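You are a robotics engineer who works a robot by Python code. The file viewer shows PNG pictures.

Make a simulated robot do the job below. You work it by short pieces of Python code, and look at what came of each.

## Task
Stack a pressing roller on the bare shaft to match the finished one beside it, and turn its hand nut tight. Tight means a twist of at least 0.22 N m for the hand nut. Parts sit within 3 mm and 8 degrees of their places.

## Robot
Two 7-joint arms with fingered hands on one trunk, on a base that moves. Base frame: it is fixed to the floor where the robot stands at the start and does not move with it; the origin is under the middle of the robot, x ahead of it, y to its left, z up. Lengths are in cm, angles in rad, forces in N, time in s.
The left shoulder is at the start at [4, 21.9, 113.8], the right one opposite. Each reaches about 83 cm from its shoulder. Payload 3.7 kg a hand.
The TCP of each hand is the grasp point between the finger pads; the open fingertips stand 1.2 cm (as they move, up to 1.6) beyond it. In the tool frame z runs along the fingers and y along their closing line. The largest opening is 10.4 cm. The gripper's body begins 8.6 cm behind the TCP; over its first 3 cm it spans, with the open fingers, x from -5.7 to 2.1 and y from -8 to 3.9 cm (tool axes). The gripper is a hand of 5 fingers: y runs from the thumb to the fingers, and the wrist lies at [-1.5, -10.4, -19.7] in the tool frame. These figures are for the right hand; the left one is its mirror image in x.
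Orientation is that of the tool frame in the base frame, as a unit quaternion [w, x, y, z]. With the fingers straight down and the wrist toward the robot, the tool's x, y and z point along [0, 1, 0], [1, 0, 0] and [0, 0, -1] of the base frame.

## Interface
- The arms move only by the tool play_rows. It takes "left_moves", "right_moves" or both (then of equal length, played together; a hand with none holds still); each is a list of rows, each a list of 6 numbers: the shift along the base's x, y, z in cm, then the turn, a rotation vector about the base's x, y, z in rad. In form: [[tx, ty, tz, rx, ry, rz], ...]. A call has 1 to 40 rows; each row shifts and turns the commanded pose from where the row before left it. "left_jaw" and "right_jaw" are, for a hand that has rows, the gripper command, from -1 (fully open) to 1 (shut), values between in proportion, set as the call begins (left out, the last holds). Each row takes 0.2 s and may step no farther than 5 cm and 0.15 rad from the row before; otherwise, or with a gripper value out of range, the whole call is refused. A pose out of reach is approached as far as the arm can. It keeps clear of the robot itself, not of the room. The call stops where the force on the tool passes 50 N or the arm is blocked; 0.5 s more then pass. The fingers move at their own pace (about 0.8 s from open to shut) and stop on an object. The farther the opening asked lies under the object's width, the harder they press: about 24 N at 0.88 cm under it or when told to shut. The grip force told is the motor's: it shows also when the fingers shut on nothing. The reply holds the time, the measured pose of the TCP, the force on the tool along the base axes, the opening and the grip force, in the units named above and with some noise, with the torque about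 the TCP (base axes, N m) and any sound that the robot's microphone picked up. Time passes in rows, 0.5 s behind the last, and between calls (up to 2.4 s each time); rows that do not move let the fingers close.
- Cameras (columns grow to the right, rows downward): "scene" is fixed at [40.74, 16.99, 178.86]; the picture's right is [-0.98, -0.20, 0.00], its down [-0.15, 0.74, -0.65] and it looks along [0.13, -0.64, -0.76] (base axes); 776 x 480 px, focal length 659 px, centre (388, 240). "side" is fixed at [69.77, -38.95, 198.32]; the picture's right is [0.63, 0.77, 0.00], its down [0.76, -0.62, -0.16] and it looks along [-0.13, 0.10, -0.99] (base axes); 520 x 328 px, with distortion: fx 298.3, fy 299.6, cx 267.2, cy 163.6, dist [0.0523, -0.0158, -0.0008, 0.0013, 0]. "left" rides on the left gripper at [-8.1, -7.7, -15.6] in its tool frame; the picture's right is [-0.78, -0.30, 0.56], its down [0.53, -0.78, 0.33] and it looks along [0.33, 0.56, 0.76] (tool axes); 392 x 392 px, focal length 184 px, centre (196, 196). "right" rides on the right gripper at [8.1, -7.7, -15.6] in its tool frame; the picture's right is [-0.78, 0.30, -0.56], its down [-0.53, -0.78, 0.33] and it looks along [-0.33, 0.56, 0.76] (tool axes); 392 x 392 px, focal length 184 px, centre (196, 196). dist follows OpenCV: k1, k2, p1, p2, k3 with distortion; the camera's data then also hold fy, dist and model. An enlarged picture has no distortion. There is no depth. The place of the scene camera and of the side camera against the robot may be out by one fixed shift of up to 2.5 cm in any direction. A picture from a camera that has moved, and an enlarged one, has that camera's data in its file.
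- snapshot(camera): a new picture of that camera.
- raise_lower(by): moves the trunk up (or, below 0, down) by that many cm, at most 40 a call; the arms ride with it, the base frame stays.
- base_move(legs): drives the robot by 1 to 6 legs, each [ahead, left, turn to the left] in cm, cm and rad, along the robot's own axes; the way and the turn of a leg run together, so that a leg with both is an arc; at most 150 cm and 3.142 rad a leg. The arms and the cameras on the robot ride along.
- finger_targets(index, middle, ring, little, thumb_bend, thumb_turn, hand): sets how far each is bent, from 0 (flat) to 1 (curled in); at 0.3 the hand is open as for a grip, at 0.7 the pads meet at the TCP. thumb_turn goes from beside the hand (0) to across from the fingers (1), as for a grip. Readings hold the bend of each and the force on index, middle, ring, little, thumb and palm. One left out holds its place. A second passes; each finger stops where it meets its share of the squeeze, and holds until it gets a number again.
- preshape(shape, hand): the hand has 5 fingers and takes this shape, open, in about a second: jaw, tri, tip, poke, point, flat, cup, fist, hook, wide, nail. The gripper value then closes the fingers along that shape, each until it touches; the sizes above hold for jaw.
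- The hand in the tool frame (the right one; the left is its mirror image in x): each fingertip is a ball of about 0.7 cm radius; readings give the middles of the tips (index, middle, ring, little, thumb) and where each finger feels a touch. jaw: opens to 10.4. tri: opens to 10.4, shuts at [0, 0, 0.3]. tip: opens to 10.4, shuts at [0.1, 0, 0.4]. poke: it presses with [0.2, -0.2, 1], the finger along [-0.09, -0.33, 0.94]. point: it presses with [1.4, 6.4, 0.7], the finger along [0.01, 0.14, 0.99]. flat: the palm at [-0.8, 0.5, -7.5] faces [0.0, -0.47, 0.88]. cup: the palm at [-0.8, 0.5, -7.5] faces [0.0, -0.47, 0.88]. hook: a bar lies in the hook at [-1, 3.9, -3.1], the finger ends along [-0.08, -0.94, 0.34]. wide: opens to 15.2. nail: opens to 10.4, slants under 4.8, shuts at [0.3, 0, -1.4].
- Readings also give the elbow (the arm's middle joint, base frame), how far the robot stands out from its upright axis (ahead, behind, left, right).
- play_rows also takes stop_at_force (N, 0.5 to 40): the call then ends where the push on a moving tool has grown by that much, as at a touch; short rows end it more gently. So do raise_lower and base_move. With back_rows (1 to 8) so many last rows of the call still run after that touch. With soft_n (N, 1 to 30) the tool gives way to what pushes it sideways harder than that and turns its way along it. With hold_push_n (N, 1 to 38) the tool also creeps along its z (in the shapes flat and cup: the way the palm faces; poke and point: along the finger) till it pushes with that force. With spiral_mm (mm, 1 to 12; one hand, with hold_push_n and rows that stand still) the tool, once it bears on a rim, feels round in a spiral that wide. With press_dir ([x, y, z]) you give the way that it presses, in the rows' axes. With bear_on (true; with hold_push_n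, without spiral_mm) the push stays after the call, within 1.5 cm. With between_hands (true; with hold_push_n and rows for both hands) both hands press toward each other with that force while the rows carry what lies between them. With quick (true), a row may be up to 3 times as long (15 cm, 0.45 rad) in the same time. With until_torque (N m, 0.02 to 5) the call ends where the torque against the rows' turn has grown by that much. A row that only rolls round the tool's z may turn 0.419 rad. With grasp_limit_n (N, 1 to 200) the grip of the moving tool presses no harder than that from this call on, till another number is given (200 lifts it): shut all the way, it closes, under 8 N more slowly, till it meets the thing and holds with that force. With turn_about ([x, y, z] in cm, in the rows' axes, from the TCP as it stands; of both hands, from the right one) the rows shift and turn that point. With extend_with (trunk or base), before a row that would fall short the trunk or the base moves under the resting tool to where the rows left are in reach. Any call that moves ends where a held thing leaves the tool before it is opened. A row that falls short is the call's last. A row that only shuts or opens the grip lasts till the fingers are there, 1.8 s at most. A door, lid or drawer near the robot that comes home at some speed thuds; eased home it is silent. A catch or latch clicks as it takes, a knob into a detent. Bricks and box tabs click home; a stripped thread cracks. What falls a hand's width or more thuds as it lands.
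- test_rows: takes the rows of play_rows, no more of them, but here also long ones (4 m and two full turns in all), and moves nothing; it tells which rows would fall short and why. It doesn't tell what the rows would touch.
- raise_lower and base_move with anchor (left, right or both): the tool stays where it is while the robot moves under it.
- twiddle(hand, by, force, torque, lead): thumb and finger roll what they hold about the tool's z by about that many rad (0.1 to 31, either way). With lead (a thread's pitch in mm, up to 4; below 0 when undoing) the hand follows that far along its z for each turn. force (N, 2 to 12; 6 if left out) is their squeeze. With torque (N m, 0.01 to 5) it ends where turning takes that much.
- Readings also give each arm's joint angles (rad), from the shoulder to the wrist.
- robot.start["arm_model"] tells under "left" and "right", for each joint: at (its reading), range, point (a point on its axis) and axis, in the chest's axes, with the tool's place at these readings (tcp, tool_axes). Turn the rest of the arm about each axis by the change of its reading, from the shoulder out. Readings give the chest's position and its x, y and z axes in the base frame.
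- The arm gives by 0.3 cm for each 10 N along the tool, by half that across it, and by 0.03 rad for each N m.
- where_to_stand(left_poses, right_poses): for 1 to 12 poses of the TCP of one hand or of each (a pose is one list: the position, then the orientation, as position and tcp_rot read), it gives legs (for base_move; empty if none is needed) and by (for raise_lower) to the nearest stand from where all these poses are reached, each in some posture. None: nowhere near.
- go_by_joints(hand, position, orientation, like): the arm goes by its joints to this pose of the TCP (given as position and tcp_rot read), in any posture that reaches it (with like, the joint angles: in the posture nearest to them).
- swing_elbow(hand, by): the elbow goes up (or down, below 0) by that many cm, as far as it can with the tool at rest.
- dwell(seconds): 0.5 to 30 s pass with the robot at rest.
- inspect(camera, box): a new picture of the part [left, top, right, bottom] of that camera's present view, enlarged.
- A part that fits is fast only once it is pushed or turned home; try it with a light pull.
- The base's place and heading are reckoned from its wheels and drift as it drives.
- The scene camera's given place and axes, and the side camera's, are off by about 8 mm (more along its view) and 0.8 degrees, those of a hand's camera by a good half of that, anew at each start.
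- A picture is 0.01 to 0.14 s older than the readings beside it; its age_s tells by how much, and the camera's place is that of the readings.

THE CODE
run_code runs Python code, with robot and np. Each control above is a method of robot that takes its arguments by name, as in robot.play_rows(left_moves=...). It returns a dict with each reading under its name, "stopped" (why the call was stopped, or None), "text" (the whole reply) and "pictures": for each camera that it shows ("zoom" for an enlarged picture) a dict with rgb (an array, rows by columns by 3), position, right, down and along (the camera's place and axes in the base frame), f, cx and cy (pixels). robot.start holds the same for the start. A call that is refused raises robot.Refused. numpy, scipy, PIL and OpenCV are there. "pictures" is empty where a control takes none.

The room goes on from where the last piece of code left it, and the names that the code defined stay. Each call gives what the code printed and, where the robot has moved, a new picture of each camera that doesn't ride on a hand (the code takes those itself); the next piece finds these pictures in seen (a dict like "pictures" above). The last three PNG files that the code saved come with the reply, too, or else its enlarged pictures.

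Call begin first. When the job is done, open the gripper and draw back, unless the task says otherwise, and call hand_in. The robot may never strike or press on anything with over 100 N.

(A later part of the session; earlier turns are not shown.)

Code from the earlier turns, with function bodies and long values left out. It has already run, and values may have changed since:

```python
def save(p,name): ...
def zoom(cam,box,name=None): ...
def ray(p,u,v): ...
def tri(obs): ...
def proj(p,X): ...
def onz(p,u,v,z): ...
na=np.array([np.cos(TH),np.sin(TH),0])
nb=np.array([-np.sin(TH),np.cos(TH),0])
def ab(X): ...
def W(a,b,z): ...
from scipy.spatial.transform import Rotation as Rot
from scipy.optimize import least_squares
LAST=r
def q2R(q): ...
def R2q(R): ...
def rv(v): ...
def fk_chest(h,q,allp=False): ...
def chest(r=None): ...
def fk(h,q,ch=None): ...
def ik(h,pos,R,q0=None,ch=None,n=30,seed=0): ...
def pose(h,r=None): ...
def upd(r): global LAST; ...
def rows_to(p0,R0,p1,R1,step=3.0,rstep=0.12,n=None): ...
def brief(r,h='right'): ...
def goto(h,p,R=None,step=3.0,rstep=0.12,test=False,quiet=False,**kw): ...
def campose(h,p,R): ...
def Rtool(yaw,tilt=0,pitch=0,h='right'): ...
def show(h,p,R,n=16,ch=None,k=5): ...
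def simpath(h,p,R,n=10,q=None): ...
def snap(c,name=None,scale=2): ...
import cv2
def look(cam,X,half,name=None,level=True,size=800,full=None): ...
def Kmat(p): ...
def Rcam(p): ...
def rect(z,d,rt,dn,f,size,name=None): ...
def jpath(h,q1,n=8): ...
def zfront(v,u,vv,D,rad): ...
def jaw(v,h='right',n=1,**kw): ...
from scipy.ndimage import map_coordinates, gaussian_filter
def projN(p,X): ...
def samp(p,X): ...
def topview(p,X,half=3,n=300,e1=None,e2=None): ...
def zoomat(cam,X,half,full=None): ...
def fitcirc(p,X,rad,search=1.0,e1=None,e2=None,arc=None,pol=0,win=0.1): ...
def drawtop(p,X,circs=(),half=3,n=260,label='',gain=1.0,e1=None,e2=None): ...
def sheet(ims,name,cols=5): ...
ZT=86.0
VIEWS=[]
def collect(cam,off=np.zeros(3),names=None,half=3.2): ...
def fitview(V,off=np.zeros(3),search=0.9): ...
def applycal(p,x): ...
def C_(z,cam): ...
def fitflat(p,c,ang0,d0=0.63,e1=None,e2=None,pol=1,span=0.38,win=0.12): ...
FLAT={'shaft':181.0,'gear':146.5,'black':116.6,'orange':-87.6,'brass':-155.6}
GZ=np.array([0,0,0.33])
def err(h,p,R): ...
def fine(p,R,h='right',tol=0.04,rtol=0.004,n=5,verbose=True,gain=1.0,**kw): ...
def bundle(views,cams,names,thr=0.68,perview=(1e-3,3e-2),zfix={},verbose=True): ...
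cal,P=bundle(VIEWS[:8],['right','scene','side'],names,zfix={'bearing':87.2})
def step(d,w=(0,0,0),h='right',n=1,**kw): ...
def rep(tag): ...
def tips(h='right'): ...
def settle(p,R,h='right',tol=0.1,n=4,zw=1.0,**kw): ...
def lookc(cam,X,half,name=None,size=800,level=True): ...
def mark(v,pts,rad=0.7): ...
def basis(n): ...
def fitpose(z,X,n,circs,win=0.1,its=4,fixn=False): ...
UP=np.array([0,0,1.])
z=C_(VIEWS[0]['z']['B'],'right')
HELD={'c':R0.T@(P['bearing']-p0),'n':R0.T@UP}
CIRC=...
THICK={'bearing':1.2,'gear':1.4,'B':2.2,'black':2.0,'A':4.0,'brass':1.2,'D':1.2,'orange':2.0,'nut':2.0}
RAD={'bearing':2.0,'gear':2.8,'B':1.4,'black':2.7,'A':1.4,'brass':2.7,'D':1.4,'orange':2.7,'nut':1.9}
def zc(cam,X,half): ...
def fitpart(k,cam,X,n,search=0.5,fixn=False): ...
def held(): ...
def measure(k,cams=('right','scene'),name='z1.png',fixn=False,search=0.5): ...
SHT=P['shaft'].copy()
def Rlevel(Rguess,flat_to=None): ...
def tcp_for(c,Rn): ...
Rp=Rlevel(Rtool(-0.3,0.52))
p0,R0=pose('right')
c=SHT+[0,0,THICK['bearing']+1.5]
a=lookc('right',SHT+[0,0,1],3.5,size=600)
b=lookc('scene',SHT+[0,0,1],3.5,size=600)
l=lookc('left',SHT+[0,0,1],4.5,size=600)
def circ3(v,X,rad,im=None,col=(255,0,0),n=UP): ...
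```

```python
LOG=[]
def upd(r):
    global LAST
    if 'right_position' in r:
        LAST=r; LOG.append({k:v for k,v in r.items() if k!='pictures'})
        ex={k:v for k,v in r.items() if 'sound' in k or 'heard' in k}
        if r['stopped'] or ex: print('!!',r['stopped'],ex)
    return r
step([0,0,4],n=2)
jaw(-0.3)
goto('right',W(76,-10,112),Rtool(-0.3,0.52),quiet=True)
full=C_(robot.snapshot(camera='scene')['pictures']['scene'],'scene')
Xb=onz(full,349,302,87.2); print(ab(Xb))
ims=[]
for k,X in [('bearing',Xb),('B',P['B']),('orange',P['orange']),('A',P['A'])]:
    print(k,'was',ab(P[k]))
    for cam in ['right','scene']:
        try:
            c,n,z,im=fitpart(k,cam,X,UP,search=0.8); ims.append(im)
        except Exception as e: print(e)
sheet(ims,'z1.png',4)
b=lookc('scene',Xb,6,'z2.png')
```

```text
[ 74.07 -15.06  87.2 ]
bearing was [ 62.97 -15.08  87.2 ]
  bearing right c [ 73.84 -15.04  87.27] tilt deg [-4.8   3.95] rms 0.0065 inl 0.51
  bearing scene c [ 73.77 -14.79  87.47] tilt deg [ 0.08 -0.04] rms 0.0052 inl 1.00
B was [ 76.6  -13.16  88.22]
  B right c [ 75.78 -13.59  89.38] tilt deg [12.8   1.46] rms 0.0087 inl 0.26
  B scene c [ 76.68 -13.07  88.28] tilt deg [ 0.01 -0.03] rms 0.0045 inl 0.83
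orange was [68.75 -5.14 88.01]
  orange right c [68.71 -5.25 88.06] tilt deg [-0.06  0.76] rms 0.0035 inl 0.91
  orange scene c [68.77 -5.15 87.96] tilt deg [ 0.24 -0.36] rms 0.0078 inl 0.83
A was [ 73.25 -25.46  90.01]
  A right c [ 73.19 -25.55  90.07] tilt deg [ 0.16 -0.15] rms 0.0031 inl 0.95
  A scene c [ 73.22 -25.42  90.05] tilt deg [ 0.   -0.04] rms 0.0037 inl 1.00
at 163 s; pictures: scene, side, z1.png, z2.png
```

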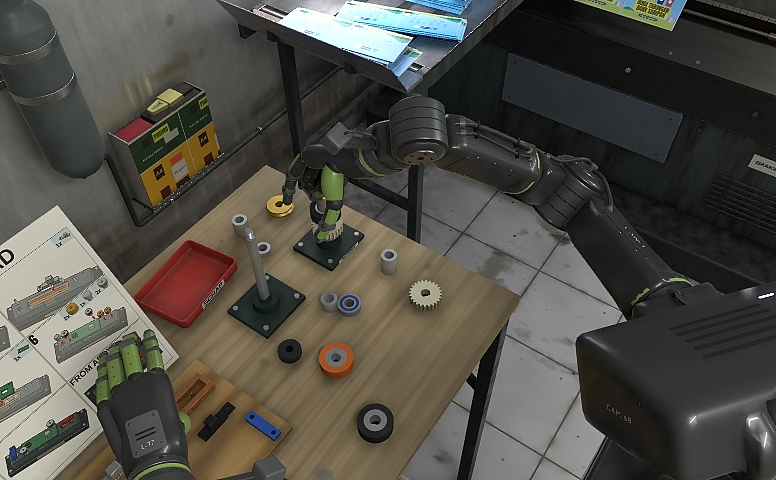

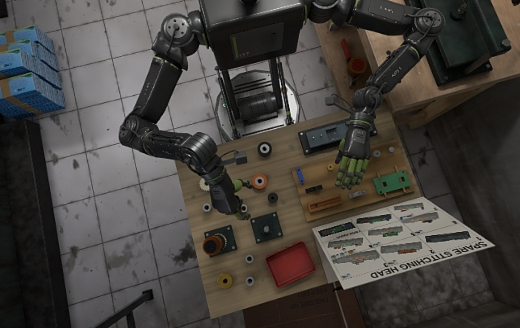

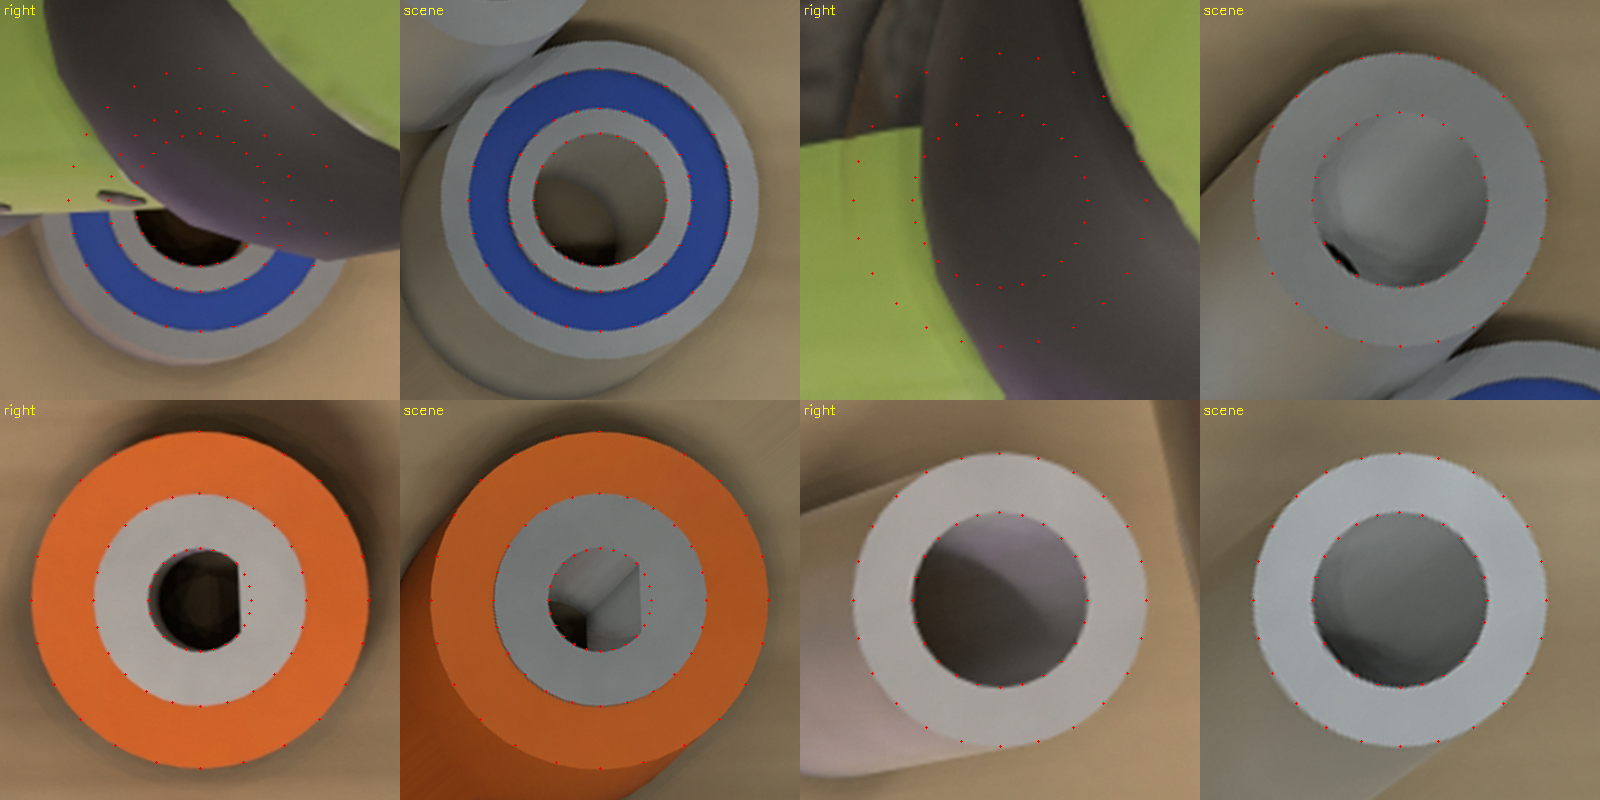

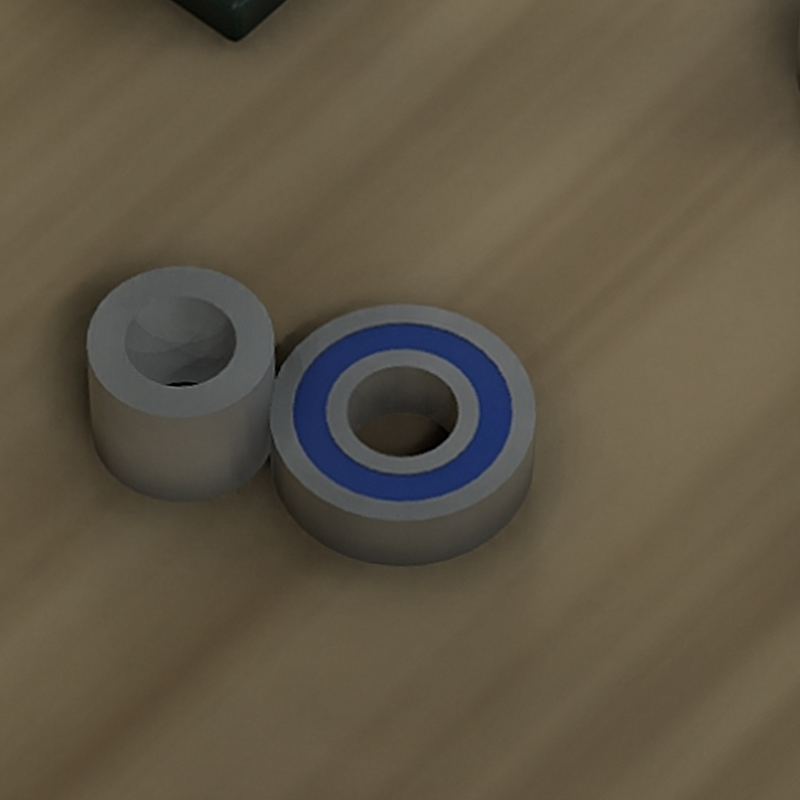

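```python
def rayz(z,c,zz):
    o=np.array(z['position']); d=c-o; return o+d*(zz-o[2])/d[2]
def locate(k,cam='scene',X=None,search=0.8):
    X=P[k] if X is None else X
    c,n,z,im=fitpart(k,cam,X,UP,search=search,fixn=True); return rayz(z,c,ZT+THICK[k]),im
P['bearing'],_=locate('bearing',X=W(74.0,-15,87.2)); P['B'],_=locate('B'); print(ab(P['bearing']),ab(P['B']))
R=Rtool(-0.9,0.45)
G=P['bearing'].copy(); G[2]=86.93
goto('right',G-R@GZ+[0,0,8],R,quiet=True)
jaw(-0.1)
goto('right',G-R@GZ+[0,0,2.5],R,step=1.5,quiet=True)
settle(G-R@GZ+[0,0,2.5],R)
Xb,im=locate('bearing','right'); print(ab(Xb))
goto('right',G-R@GZ+[0,0,0.4],R,step=0.5,quiet=True)
settle(G-R@GZ+[0,0,0.4],R)
brief(LAST)
a=lookc('right',G,5,size=600); b=lookc('scene',G,5,size=600)
sheet([mark(a,tips()),mark(b,tips())],'z1.png',2)
```

```text
bearing scene c [ 73.79 -14.8   87.43] tilt deg [ 0. -0.] rms 0.0052 inl 1.00
  B scene c [ 76.7  -13.09  88.26] tilt deg [0. 0.] rms 0.0044 inl 0.83
[ 73.9  -14.93  87.2 ] [ 76.73 -13.12  88.2 ]
   err [-0.01, -0.09, 0.04] [0.0035, -0.0046, 0.0026]
  bearing right c [ 74.   -14.94  87.29] tilt deg [ 0. -0.] rms 0.0028 inl 1.00
[ 74.02 -14.97  87.2 ]
   err [-0.07, -0.01, 0.03] [0.0007, 0.0014, 0.0021]
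right t 169.2 ab [ 73.86 -15.01  87.6 ] F [-0.9, 1.0, -0.3] T [-0.02, 0.03, 0.02] gap 5.62 grip 0.1 ff [0.0, 0.1, 0.0, 0.0, 0.0, 0.0] q [0.946, 0.759, -1.093, 1.97, 0.403, -1.614, 2.035] elb [ 43.63 -37.56 100.39] stopped None
    right joints allow a turn about the tool's z of : [1.222, -1.571]
at 169 s; pictures: scene, side, z1.png
```

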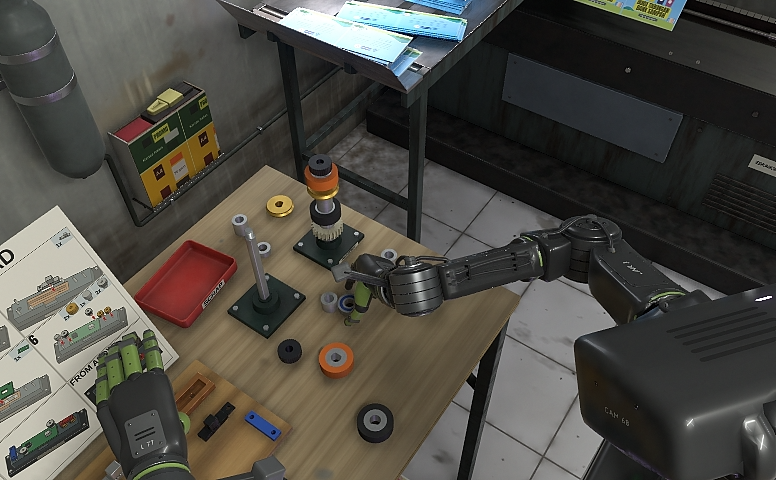

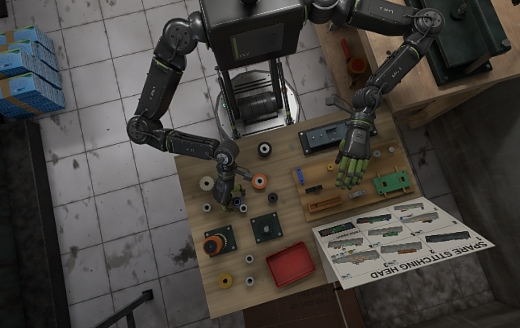

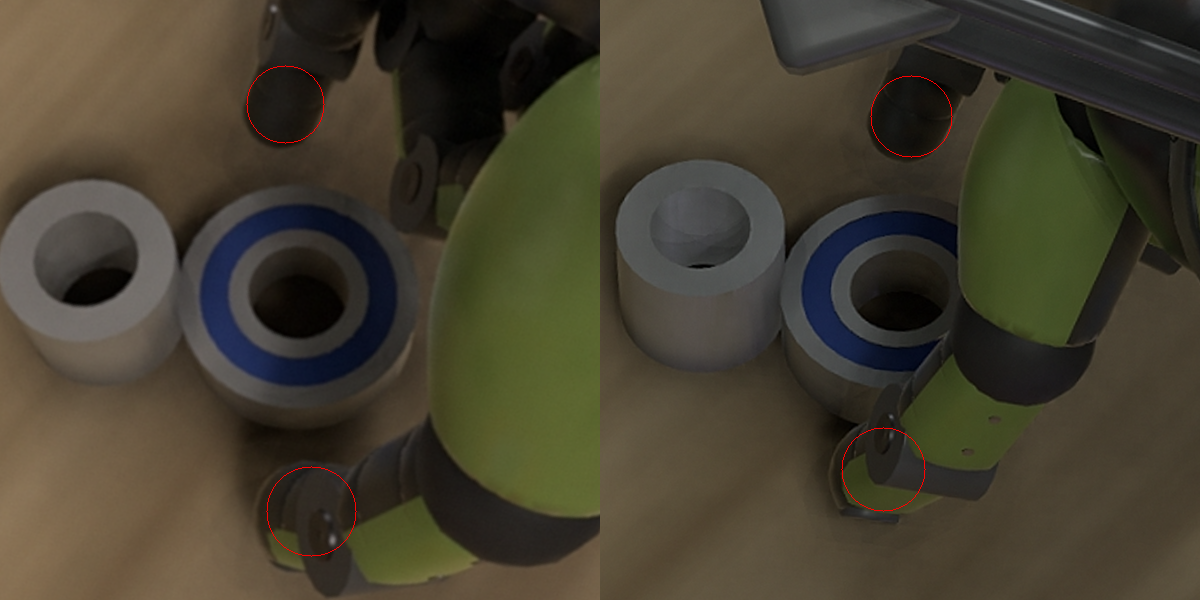

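```python
def gr(tag=''):
    r=LAST; p_,R_=pose('right')
    print(tag,'t',r['time'],'z %.2f'%p_[2],'gap',r['right_finger_gap'],'ff',r['right_finger forces'][0],r['right_finger forces'][1],r['right_finger forces'][4],'tips',r['right_fingertips'][0],r['right_fingertips'][4],'touch',[t for t in r.get('right_touch',[]) if t],'F',r.get('right_mean force',r['right_ft_force']))
R=Rtool(-0.9,0.45,-0.04)
G=W(74.0,-14.96,86.93)
goto('right',G-R@GZ+[0,0,0.3],R,quiet=True); settle(G-R@GZ+[0,0,0.3],R)
r=upd(robot.play_rows(right_moves=[[0]*6]*5,hold_push_n=2,press_dir=[0,0,-1])); brief(r); gr()
print([ab(t) for t in tips()])
```

```text
err [-0.0, -0.06, 0.01] [0.0035, 0.0023, 0.002]
right t 171.5 ab [ 73.96 -14.98  87.33] F [-0.4, -0.1, 3.2] T [-0.17, -0.03, -0.01] gap 5.63 grip 0.0 ff [3.5, 0.0, 0.0, 0.0, 0.0, 0.0] q [0.939, 0.763, -1.073, 1.955, 0.438, -1.593, 2.028] elb [ 43.7  -37.54 100.13] stopped None
    left_mean force : [-0.01, -0.04, -0.01]
    right_mean force : [-0.22, 0.17, 0.49]
    right_touch : [[-0.46, 3.62, 1.14], None, None, None, None]
    right joints allow a turn about the tool's z of : [1.222, -1.571]
 t 171.5 z 87.33 gap 5.63 ff 3.5 0.0 0.0 tips [-0.03, 3.57, 0.4] [-0.05, -3.67, 0.34] touch [[-0.46, 3.62, 1.14]] F [-0.22, 0.17, 0.49]
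[array([ 76.27, -17.69,  86.83]), array([ 71.76, -12.03,  87.13])]
at 172 s; pictures: scene, side
```

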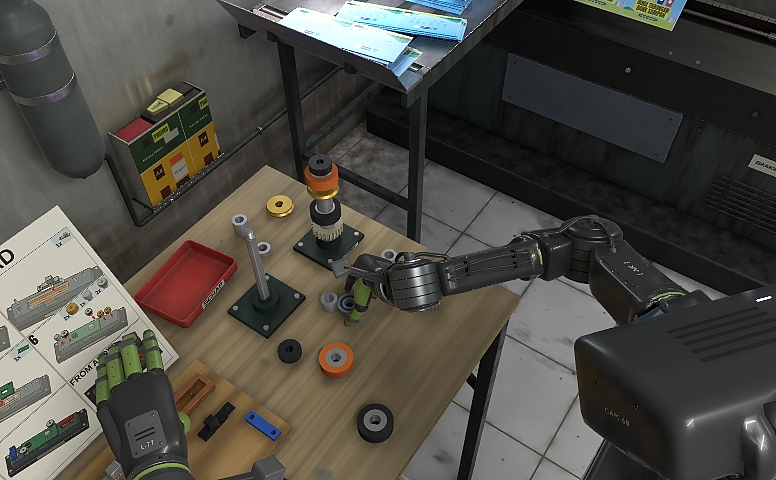

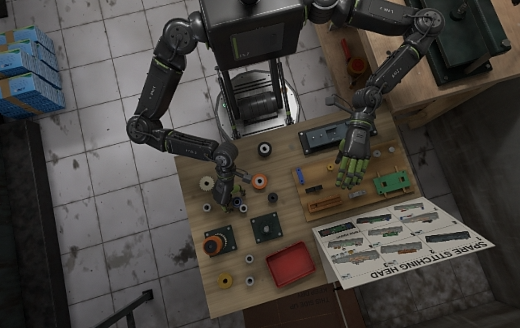

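```python
p0,R0=pose('right')
w=R0[:,0]*(-0.03)
step([0,0,-0.1],w); gr()
r=upd(robot.play_rows(right_moves=[[0]*6]*3,hold_push_n=2,press_dir=[0,0,-1])); gr()
print([ab(t) for t in tips()])
r=jaw(1,n=2,grasp_limit_n=7); gr(); print([ab(t) for t in tips()])
p0,R0=pose('right'); HELD={'c':R0.T@(W(74.0,-14.96,87.2)-p0),'n':R0.T@UP}
o=measure('bearing',cams=['right'])
step([0,0,0.6],n=2); gr()
for i in range(4):
    o=measure('bearing',cams=['right'])
    upd(robot.dwell(seconds=3)); gr()
```

```text
t 172.0 z 87.27 gap 5.63 ff 2.8 0.0 0.0 tips [0.09, 3.44, 0.38] [-0.05, -3.67, 0.34] touch [[-0.51, 3.74, 1.14]] F [-0.3, -0.2, 2.8]
 t 172.7 z 87.28 gap 5.63 ff 2.8 0.1 0.0 tips [0.0, 3.51, 0.41] [-0.05, -3.67, 0.34] touch [[-0.44, 3.77, 1.11]] F [0.65, 0.92, 3.08]
[array([ 76.1 , -17.61,  86.87]), array([ 71.62, -12.  ,  87.  ])]
 t 174.6 z 87.22 gap 3.74 ff 8.3 0.0 5.2 tips [-0.02, 2.5, 0.42] [0.04, -2.45, 0.27] touch [[-0.23, 2.28, 0.56], [-0.13, -1.97, 0.23]] F [0.42, -0.48, 2.84]
[array([ 75.47, -16.95,  86.8 ]), array([ 72.42, -13.05,  87.03])]
  predicted [ 74.   -14.96  87.2 ] [-0. -0.]
  bearing right c [ 73.93 -15.01  87.2 ] tilt deg [ 0.05 -0.2 ] rms 0.0029 inl 0.97
  in tool [0.13 0.02 0.08] [ 0.44 -0.01 -0.9 ]
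 t 175.5 z 87.69 gap 3.55 ff 2.3 0.0 2.4 tips [-0.02, 2.5, 0.42] [0.01, -2.58, 0.31] touch [[-0.06, 2.01, 0.43], [-0.01, -2.03, 0.15]] F [0.3, 0.8, -1.1]
  predicted [ 74.01 -14.95  87.67] [ 0.15 -0.14]
  bearing right c [ 73.82 -15.04  87.6 ] tilt deg [0.39 0.  ] rms 0.0030 inl 0.94
  in tool [-0.09 -0.02  0.05] [ 0.44 -0.01 -0.9 ]
 t 178.5 z 87.71 gap 3.55 ff 6.0 0.0 6.1 tips [-0.02, 2.5, 0.42] [-0.16, -2.54, 0.34] touch [[-0.14, 1.94, 0.29], [-0.15, -1.96, 0.2]] F [0.14, -0.12, -0.69]
  predicted [ 73.83 -15.03  87.62] [ 0.29 -0.05]
  bearing right c [ 73.79 -15.05  87.63] tilt deg [ 0.37 -0.  ] rms 0.0029 inl 0.91
  in tool [-0.13 -0.03  0.03] [ 0.44 -0.01 -0.9 ]
 t 181.5 z 87.71 gap 3.55 ff 6.3 0.1 6.2 tips [-0.02, 2.5, 0.42] [-0.05, -2.52, 0.24] touch [[-0.02, 1.99, 0.34], [-0.13, -1.97, 0.24]] F [-0.02, -0.09, -0.79]
  predicted [ 73.79 -15.05  87.63] [ 0.37 -0.  ]
  bearing right c [ 73.83 -15.03  87.65] tilt deg [ 0.52 -0.68] rms 0.0029 inl 0.92
  in tool [-0.09 -0.02  0.03] [ 0.44  0.   -0.9 ]
 t 184.5 z 87.71 gap 3.6 ff 5.8 0.0 5.8 tips [-0.02, 2.5, 0.42] [-0.02, -2.56, 0.13] touch [[-0.07, 2.06, 0.31], [-0.19, -2.04, 0.18]] F [0.12, -0.01, -0.71]
  predicted [ 73.83 -15.03  87.65] [ 0.52 -0.68]
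  bearing right c [ 73.8  -15.04  87.64] tilt deg [ 0.49 -0.42] rms 0.0030 inl 0.92
  in tool [-0.11 -0.03  0.02] [ 0.44 -0.   -0.9 ]
 t 187.5 z 87.71 gap 3.6 ff 5.7 0.0 5.8 tips [-0.02, 2.5, 0.42] [-0.02, -2.56, 0.13] touch [[-0.1, 2.0, 0.19], [-0.17, -2.03, 0.25]] F [-0.09, 0.02, -0.73]
at 188 s; pictures: scene, side, z1.png
```

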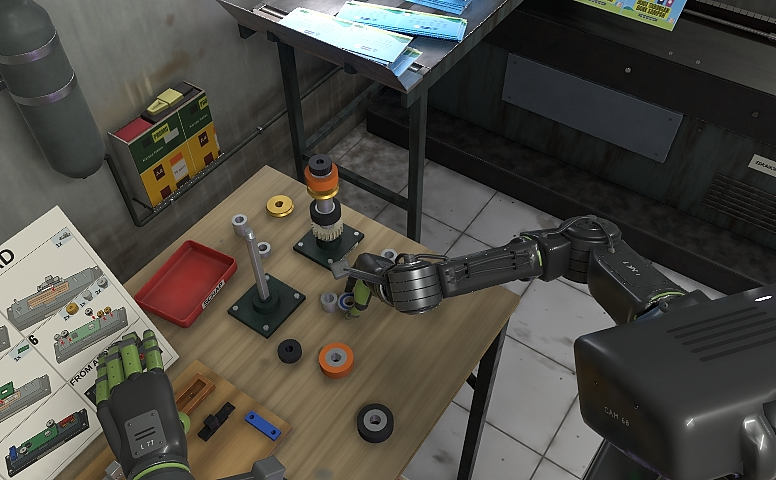

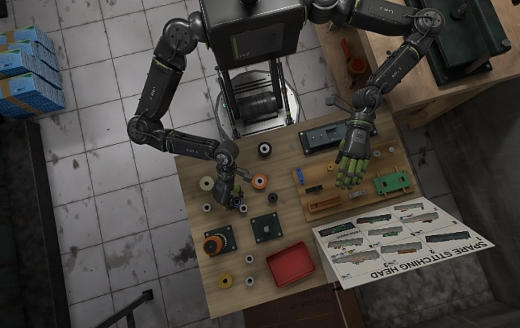

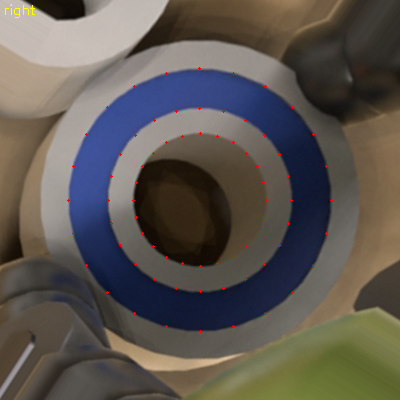

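```python
step(W(-5,1,0.3),n=5); gr(); o=measure('bearing',cams=['right'])
step(W(-2,0,0),n=1); gr()
step(W(2,0,0),n=1); gr()
step(W(0,0,1.5),n=1); gr()
step(W(0,0,-1.5),n=1); gr(); o=measure('bearing',cams=['right'])
step([0,0,0],[0,0,0.6],n=6); gr(); o=measure('bearing',cams=['right'])
```

```text
t 188.9 z 88.09 gap 3.6 ff 5.8 0.0 5.8 tips [-0.02, 2.5, 0.42] [-0.02, -2.56, 0.13] touch [[-0.13, 2.09, 0.31], [-0.2, -2.01, 0.21]] F [-0.4, 1.2, -0.2]
  predicted [ 68.91 -14.18  88.02] [ 0.51 -0.44]
  bearing right c [ 68.92 -14.1   88.13] tilt deg [ 0.36 -0.38] rms 0.0033 inl 0.90
  in tool [-0.02 -0.09 -0.06] [ 0.44 -0.   -0.9 ]
 t 189.6 z 88.28 gap 3.6 ff 5.8 0.0 5.8 tips [-0.02, 2.5, 0.42] [-0.02, -2.56, 0.13] touch [[-0.02, 1.95, 0.34], [-0.17, -2.02, 0.22]] F [0.0, 0.2, -1.4]
 t 190.2 z 88.04 gap 3.6 ff 5.7 0.1 5.7 tips [-0.02, 2.5, 0.42] [-0.02, -2.56, 0.13] touch [[-0.12, 2.02, 0.24], [-0.14, -1.99, 0.27]] F [-0.3, -0.4, -1.8]
 t 190.8 z 89.67 gap 3.6 ff 5.8 0.1 5.8 tips [-0.02, 2.5, 0.42] [-0.02, -2.56, 0.13] touch [[-0.16, 2.01, 0.28], [-0.23, -1.98, 0.11]] F [0.4, 0.4, -1.5]
 t 191.4 z 88.15 gap 3.6 ff 5.8 0.0 5.7 tips [-0.02, 2.5, 0.42] [-0.02, -2.56, 0.13] touch [[-0.12, 1.99, 0.3], [-0.22, -1.97, 0.24]] F [0.0, -0.3, -0.8]
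  predicted [ 68.98 -13.91  88.19] [ 0.45 -0.3 ]
  bearing right c [ 69.07 -13.92  88.05] tilt deg [ 0.47 -0.53] rms 0.0034 inl 0.89
  in tool [-0.03 -0.03  0.1 ] [ 0.44 -0.   -0.9 ]
 t 193.0 z 88.19 gap 3.6 ff 5.7 0.0 5.8 tips [-0.02, 2.5, 0.42] [-0.02, -2.56, 0.13] touch [[-0.05, 1.98, 0.28], [-0.25, -1.99, 0.22]] F [0.3, -0.3, -1.4]
  predicted [ 68.84 -14.18  88.08] [ 0.37 -0.13]
  bearing right c [ 68.89 -14.16  88.13] tilt deg [ 0.56 -0.04] rms 0.0034 inl 1.00
  in tool [0.03 0.01 0.08] [ 0.44  0.   -0.9 ]
at 193 s; pictures: scene, side, z1.png
```

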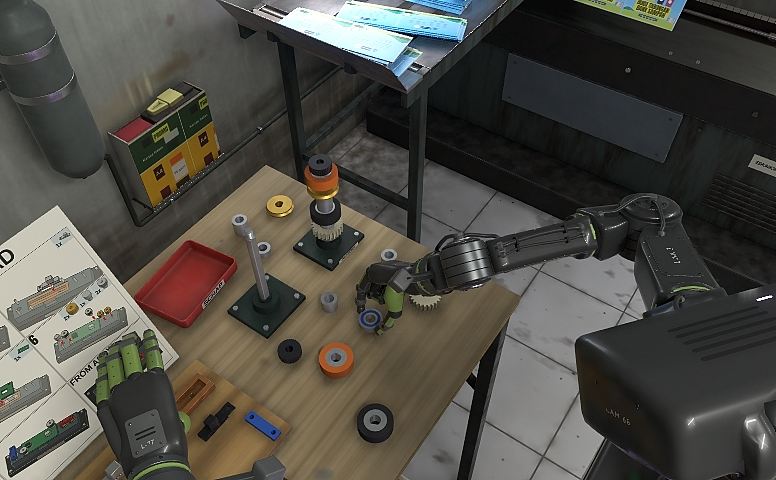

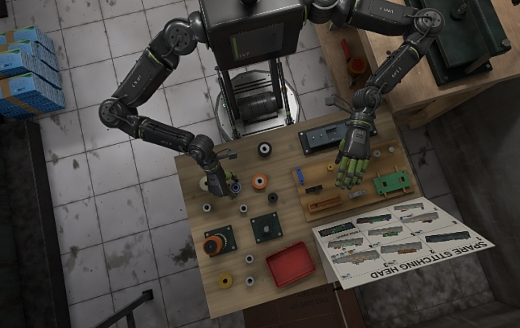

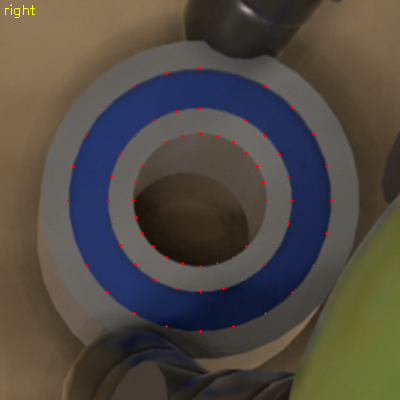

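```python
def still(t=0.5): return upd(robot.dwell(seconds=t))
def holding(): 
    f=LAST['right_finger forces']; return f[4]>1.0 and LAST['right_finger_gap']>1.5
def carry(p,R,st=1.5,seg=7.0,rstep=0.08):
    p0,R0=pose('right'); w=Rot.from_matrix(R@R0.T).as_rotvec()
    n=max(1,int(np.ceil(np.linalg.norm(p-p0)/seg)))
    for i in range(1,n+1):
        r=goto('right',p0+(p-p0)*i/n,rv(w*i/n)@R0,step=st,rstep=rstep,quiet=True); gr()
        if r['stopped'] or not holding(): raise RuntimeError('grip lost or stopped')
still(); o=measure('bearing',cams=['right'],name=None)
Rp=Rlevel(Rtool(-0.3,0.45))
c=SHT+[0,0,THICK['bearing']+1.2]
carry(W(76,-11,108.5),Rp)
carry(tcp_for(c,Rp)+[0,0,0.6],Rp)
goto('right',tcp_for(c,Rp),Rp,step=0.3,quiet=True)
settle(tcp_for(c,Rp),Rp); still()
o=measure('bearing')
def shaftviews(name='z2.png',dz=1.0,cams=('right','scene','left')):
    ims=[]
    for cam in cams:
        v=lookc(cam,SHT+[0,0,dz],3.5,size=600); im=circ3(v,SHT-[0,0,1.5],0.8,circ3(v,SHT,0.48))
        X,n=held(); im=circ3(v,X,0.83,im,(0,255,0),n); ims.append(im)
    sheet(ims,name,len(ims))
shaftviews()
```

```text
predicted [ 68.88 -14.15  88.13] [ 0.56 -0.04]
  bearing right c [ 68.88 -14.15  88.13] tilt deg [ 0.52 -0.23] rms 0.0034 inl 1.00
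  in tool [0.04 0.01 0.08] [ 0.44  0.   -0.9 ]
 t 194.7 z 93.21 gap 3.5 ff 5.7 0.0 5.5 tips [-0.04, 2.34, 0.44] [0.05, -2.49, 0.22] touch [[-0.09, 2.08, 0.3], [-0.15, -1.99, 0.12]] F [-0.3, -0.6, 0.3]
 t 195.9 z 98.06 gap 3.57 ff 5.6 0.0 5.6 tips [-0.04, 2.47, 0.36] [0.03, -2.43, 0.36] touch [[-0.17, 1.94, 0.25], [-0.05, -2.0, 0.22]] F [-0.2, 0.1, -1.3]
 t 197.2 z 103.51 gap 3.57 ff 5.7 0.1 5.6 tips [-0.01, 2.49, 0.39] [0.03, -2.43, 0.36] touch [[-0.11, 1.93, 0.31], [-0.18, -1.97, 0.17]] F [-0.2, -0.3, 0.5]
 t 198.4 z 108.77 gap 3.47 ff 6.3 0.0 6.1 tips [-0.01, 2.49, 0.39] [-0.11, -2.51, 0.36] touch [[-0.13, 2.01, 0.27], [-0.13, -1.97, 0.3]] F [-0.8, 0.5, -0.6]
 t 199.7 z 108.55 gap 3.47 ff 6.1 0.0 6.1 tips [-0.01, 2.49, 0.39] [-0.11, -2.51, 0.36] touch [[-0.08, 2.01, 0.2], [-0.27, -1.98, 0.22]] F [-0.4, 0.8, -0.5]
 t 201.0 z 108.60 gap 3.47 ff 6.1 0.1 6.1 tips [-0.01, 2.49, 0.39] [-0.11, -2.51, 0.36] touch [[-0.11, 1.96, 0.32], [-0.24, -2.02, 0.25]] F [-0.1, 0.6, -0.6]
   err [-0.08, 0.05, -0.01] [-0.0038, -0.0057, -0.0024]
  predicted [ 85.41  -6.9  108.02] [0.3  0.01]
  bearing right c [ 85.36  -6.88 108.07] tilt deg [-0.05 -0.15] rms 0.0045 inl 0.95
  bearing scene c [ 85.14  -6.71 108.1 ] tilt deg [-0.11 -0.1 ] rms 0.0054 inl 0.74
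  in tool [ 0.05 -0.05  0.04] [ 0.43 -0.   -0.9 ]
at 205 s; pictures: scene, side, z1.png, z2.png
```

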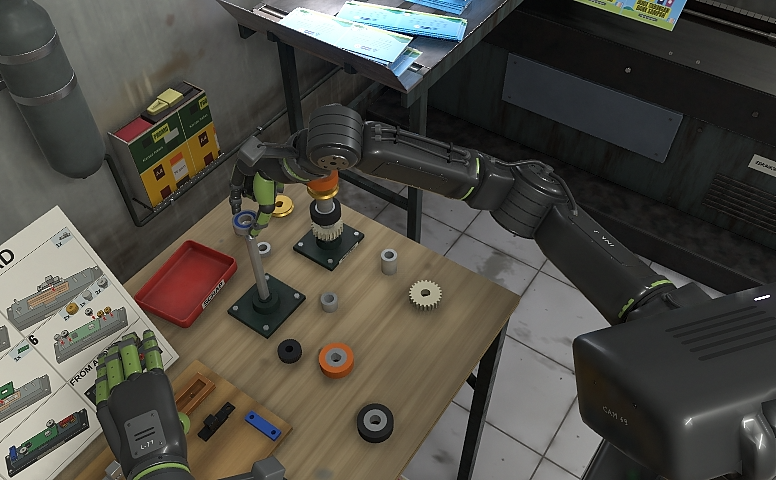

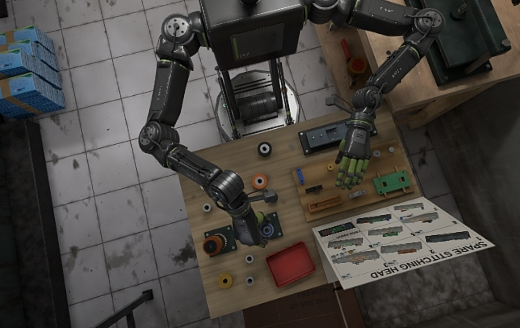

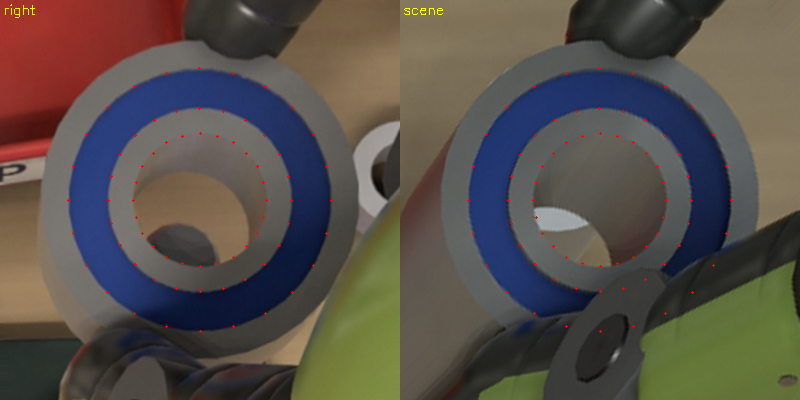

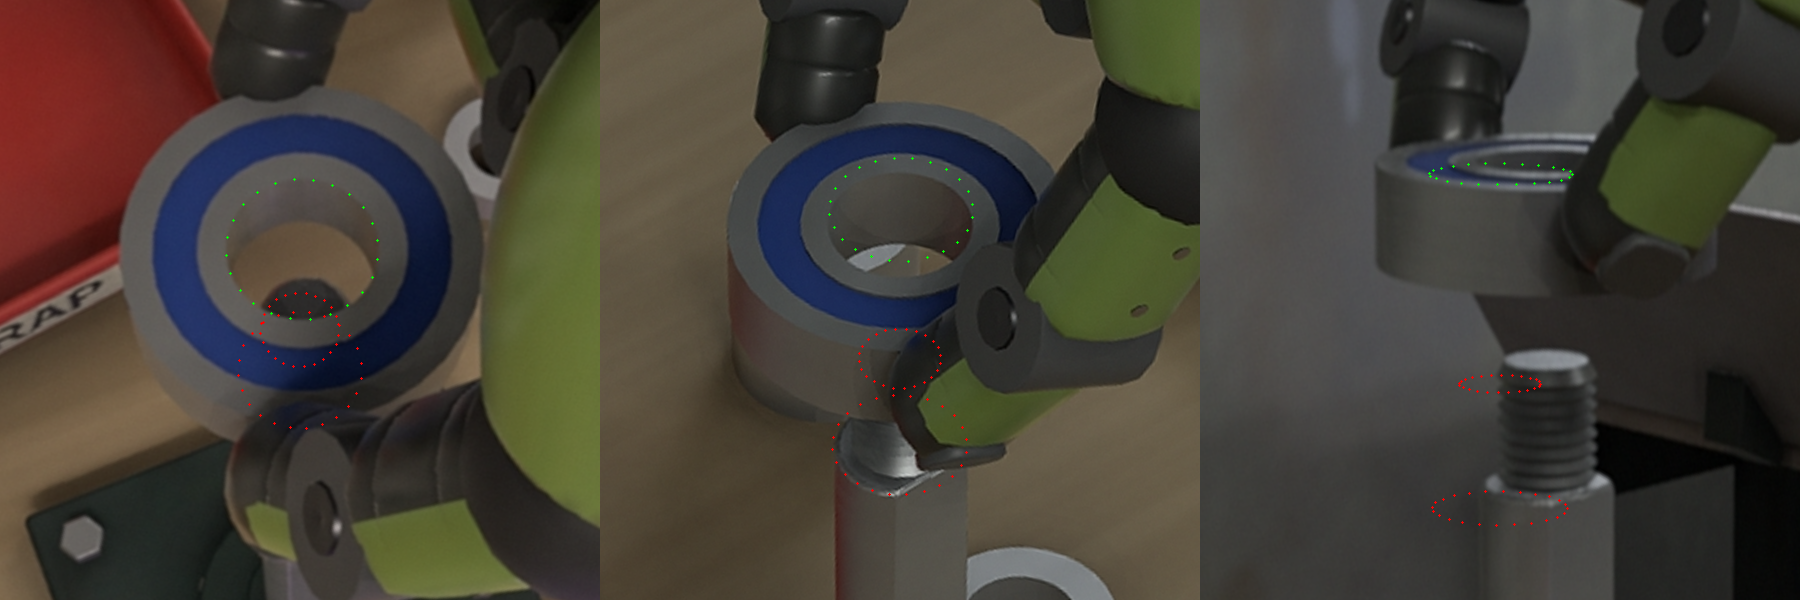

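```python
SHA=SHT+W(0.18,-0.13,0)
Rp=Rlevel(pose('right')[1])
c=SHA+[0,0,THICK['bearing']+0.4]
goto('right',tcp_for(c,Rp),Rp,step=0.3,quiet=True); settle(tcp_for(c,Rp),Rp,tol=0.08)
c=SHA+[0,0,THICK['bearing']-1.1]
r=goto('right',tcp_for(c,Rp),Rp,step=0.15,quiet=True,stop_at_force=2.5); gr(); still(); gr()
o=measure('bearing')
shaftviews(dz=0)
```

```text
err [-0.12, 0.07, -0.08] [-0.0021, 0.0018, -0.0]
 t 210.9 z 105.82 gap 3.61 ff 6.1 0.0 6.0 tips [-0.01, 2.49, 0.39] [-0.03, -2.47, 0.37] touch [[-0.13, 1.97, 0.3], [-0.08, -1.99, 0.23]] F [-0.5, 0.9, -1.8]
 t 211.4 z 105.74 gap 3.61 ff 6.1 0.1 6.1 tips [-0.01, 2.49, 0.39] [-0.03, -2.47, 0.37] touch [[-0.13, 1.98, 0.32], [-0.17, -2.03, 0.18]] F [-0.09, -0.17, -0.69]
  predicted [ 85.32  -6.99 105.73] [-0.05 -0.15]
  bearing right c [ 85.52  -6.89 105.71] tilt deg [-0.11  0.04] rms 0.0041 inl 0.95
  bearing scene c [ 85.2   -6.81 105.91] tilt deg [-0.18  0.03] rms 0.0061 inl 0.85
  in tool [0.19 0.12 0.12] [ 0.43 -0.   -0.9 ]
at 211 s; pictures: scene, side, z1.png, z2.png
```

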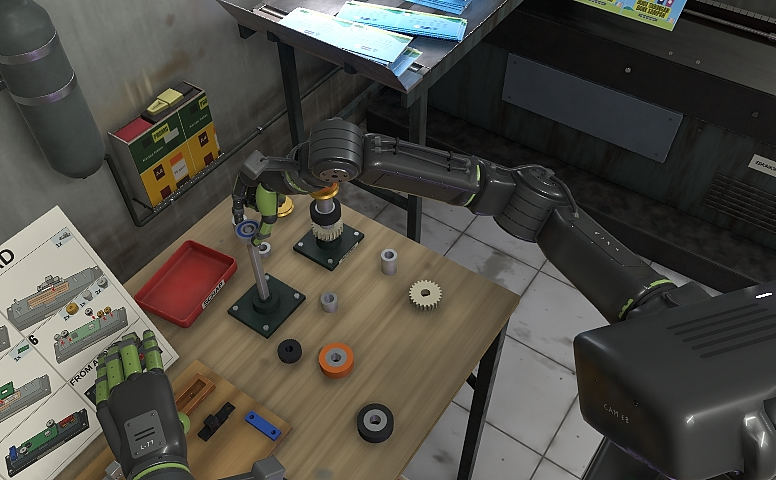

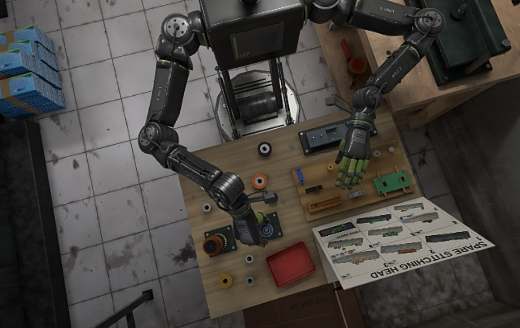

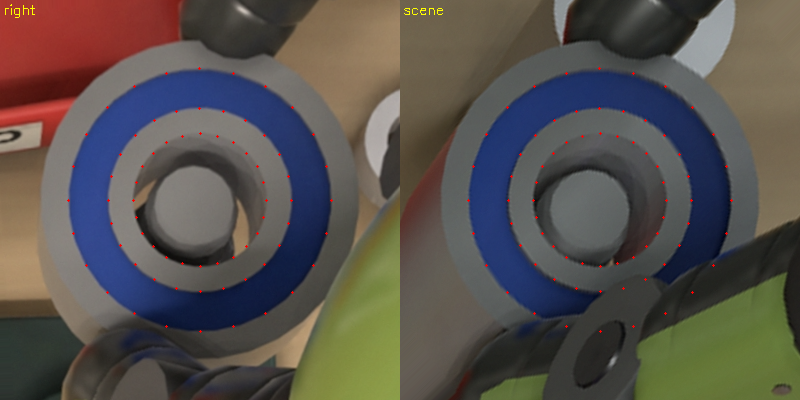

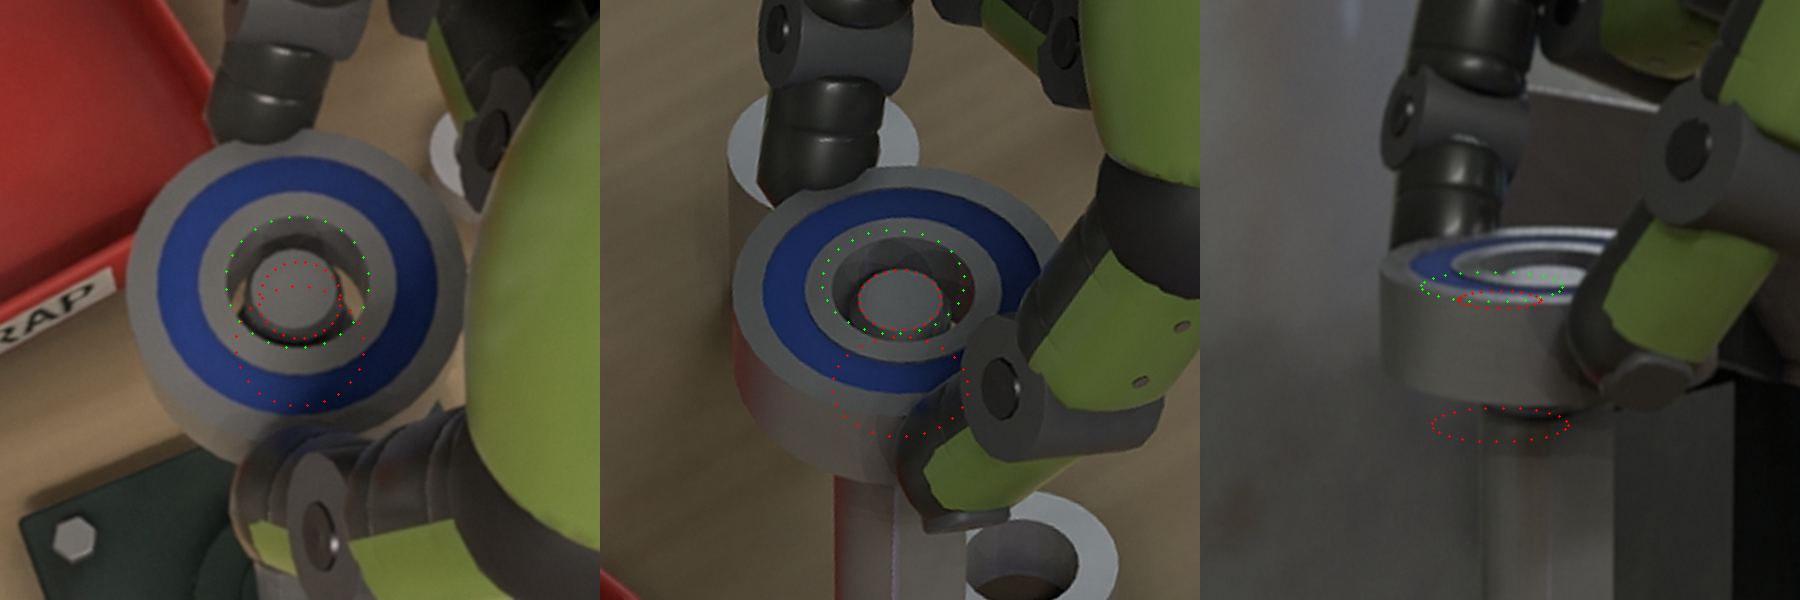

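```python
def rel(k,zguess=None,cams=('right','scene'),name='z1.png',fixn=False):
    X,n=held(); A=[];b=[];ims=[]
    for cam in cams:
        c,nn,z,im=fitpart(k,cam,X,n,fixn=fixn)
        if cam=='right':
            X,n=c,nn
            if k in FLAT:
                e1,e2=basis(nn); a,d,q=fitflat(z,c,np.radians(181),e1=e1,e2=e2); print('  flat %.1f d %.3f q %.2f'%(np.degrees(a),d,q))
        dz=(SHT[2]-X[2]) if zguess is None else zguess
        t,rr,rms,inl=fitcirc(z,c+[0,0,dz],0.485,search=0.32,win=0.05)
        d=t-z['position']; s=d[:2]/d[2]
        t0=t[:2]-s*dz-c[:2]
        A+=[[1,0,-s[0]],[0,1,-s[1]]]; b+=list(t0)
        print('   tip r %.3f inl %.2f offset if dz=%.2f:'%(rr,inl,dz),ab(t-c))
        ims.append(drawtop(z,t,[(t,rr),(rayz(z,c,t[2]),0.83)],half=1.3,n=400,label=cam,gain=1.5))
    A.append([0,0,0.15]); b.append(0.15*dz)
    x=np.linalg.lstsq(np.array(A),np.array(b),rcond=None)[0]
    print('  tip minus bore centre',ab(x),'res',np.array(A)@x-b)
    if name: sheet(ims,name,len(ims))
    return x
x=rel('bearing')
for i in range(3):
    still(); s=robot.snapshot(camera='right')['pictures']['right']; p_,R_=pose('right'); print(p_,s['position'],R_.T@(s['position']-p_))
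```

```text
bearing right c [ 85.52  -6.89 105.71] tilt deg [-0.16  0.01] rms 0.0037 inl 0.97
   tip r 0.497 inl 0.93 offset if dz=-0.12: [-0.03  0.05 -0.12]
  bearing scene c [ 85.22  -6.82 105.89] tilt deg [-0.18  0.04] rms 0.0059 inl 0.85
   tip r 0.493 inl 0.90 offset if dz=-0.12: [-0.03  0.06 -0.12]
  tip minus bore centre [-0.02  0.05 -0.13] res [ 0.  0. -0. -0. -0.]
[ 74.96 -41.39 105.75] [ 69.75 -35.72 123.28] [  8.34  -7.7  -15.42]
[ 74.96 -41.39 105.75] [ 69.75 -35.72 123.28] [  8.34  -7.7  -15.42]
[ 74.96 -41.39 105.74] [ 69.75 -35.72 123.28] [  8.34  -7.7  -15.43]
at 213 s; pictures: scene, side, z1.png
```

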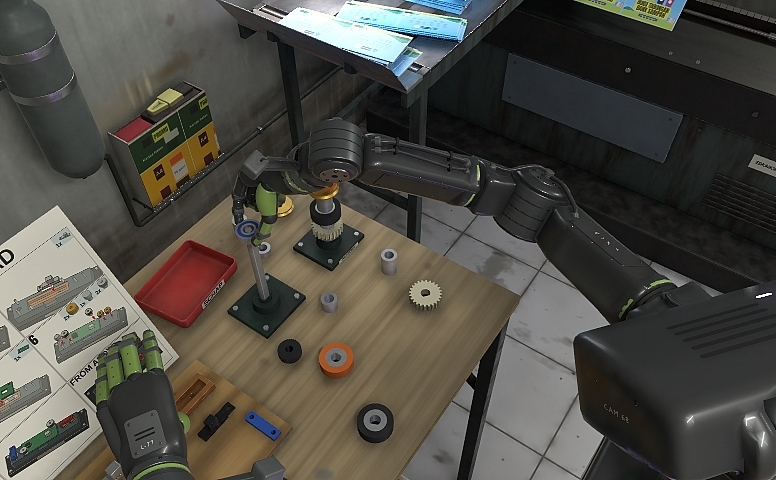

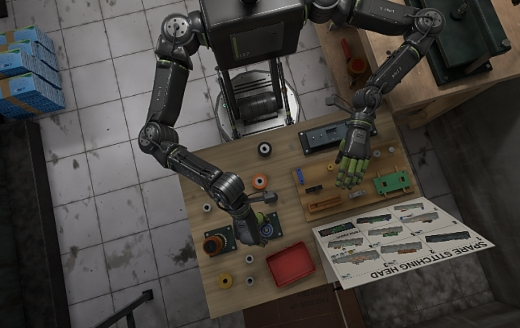

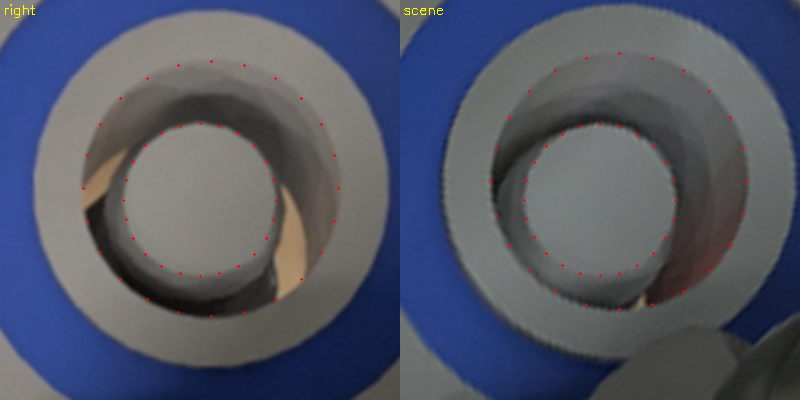

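```python
def down(dist,st=0.1,F=3,dxy=(0,0,0),**kw):
    n=min(40,int(np.ceil(dist/st))); d=np.array(dxy,float)+[0,0,-dist]
    r=step(d,n=n,stop_at_force=F,**kw); gr(); return r
r=down(1.0,dxy=W(-0.02,0.05,0))
still(); gr(); o=measure('bearing',cams=['right'])
shaftviews(dz=-1)
```

```text
t 215.4 z 104.77 gap 3.65 ff 6.2 0.1 5.8 tips [0.05, 2.54, 0.37] [-0.07, -2.5, 0.18] touch [[-0.03, 2.02, 0.32], [-0.1, -1.86, 0.25]] F [0.1, 0.4, -0.1]
 t 215.9 z 104.78 gap 3.65 ff 6.2 0.0 5.6 tips [0.05, 2.54, 0.37] [-0.07, -2.5, 0.18] touch [[-0.09, 2.03, 0.22], [-0.09, -1.94, 0.2]] F [0.4, -0.86, -0.81]
  predicted [ 85.52  -6.73 104.75] [-0.11  0.04]
  bearing right c [ 85.34  -6.84 104.79] tilt deg [0.43 1.31] rms 0.0032 inl 0.86
  in tool [ 0.06 -0.03  0.01] [ 0.46 -0.   -0.89]
at 216 s; pictures: scene, side, z1.png, z2.png
```

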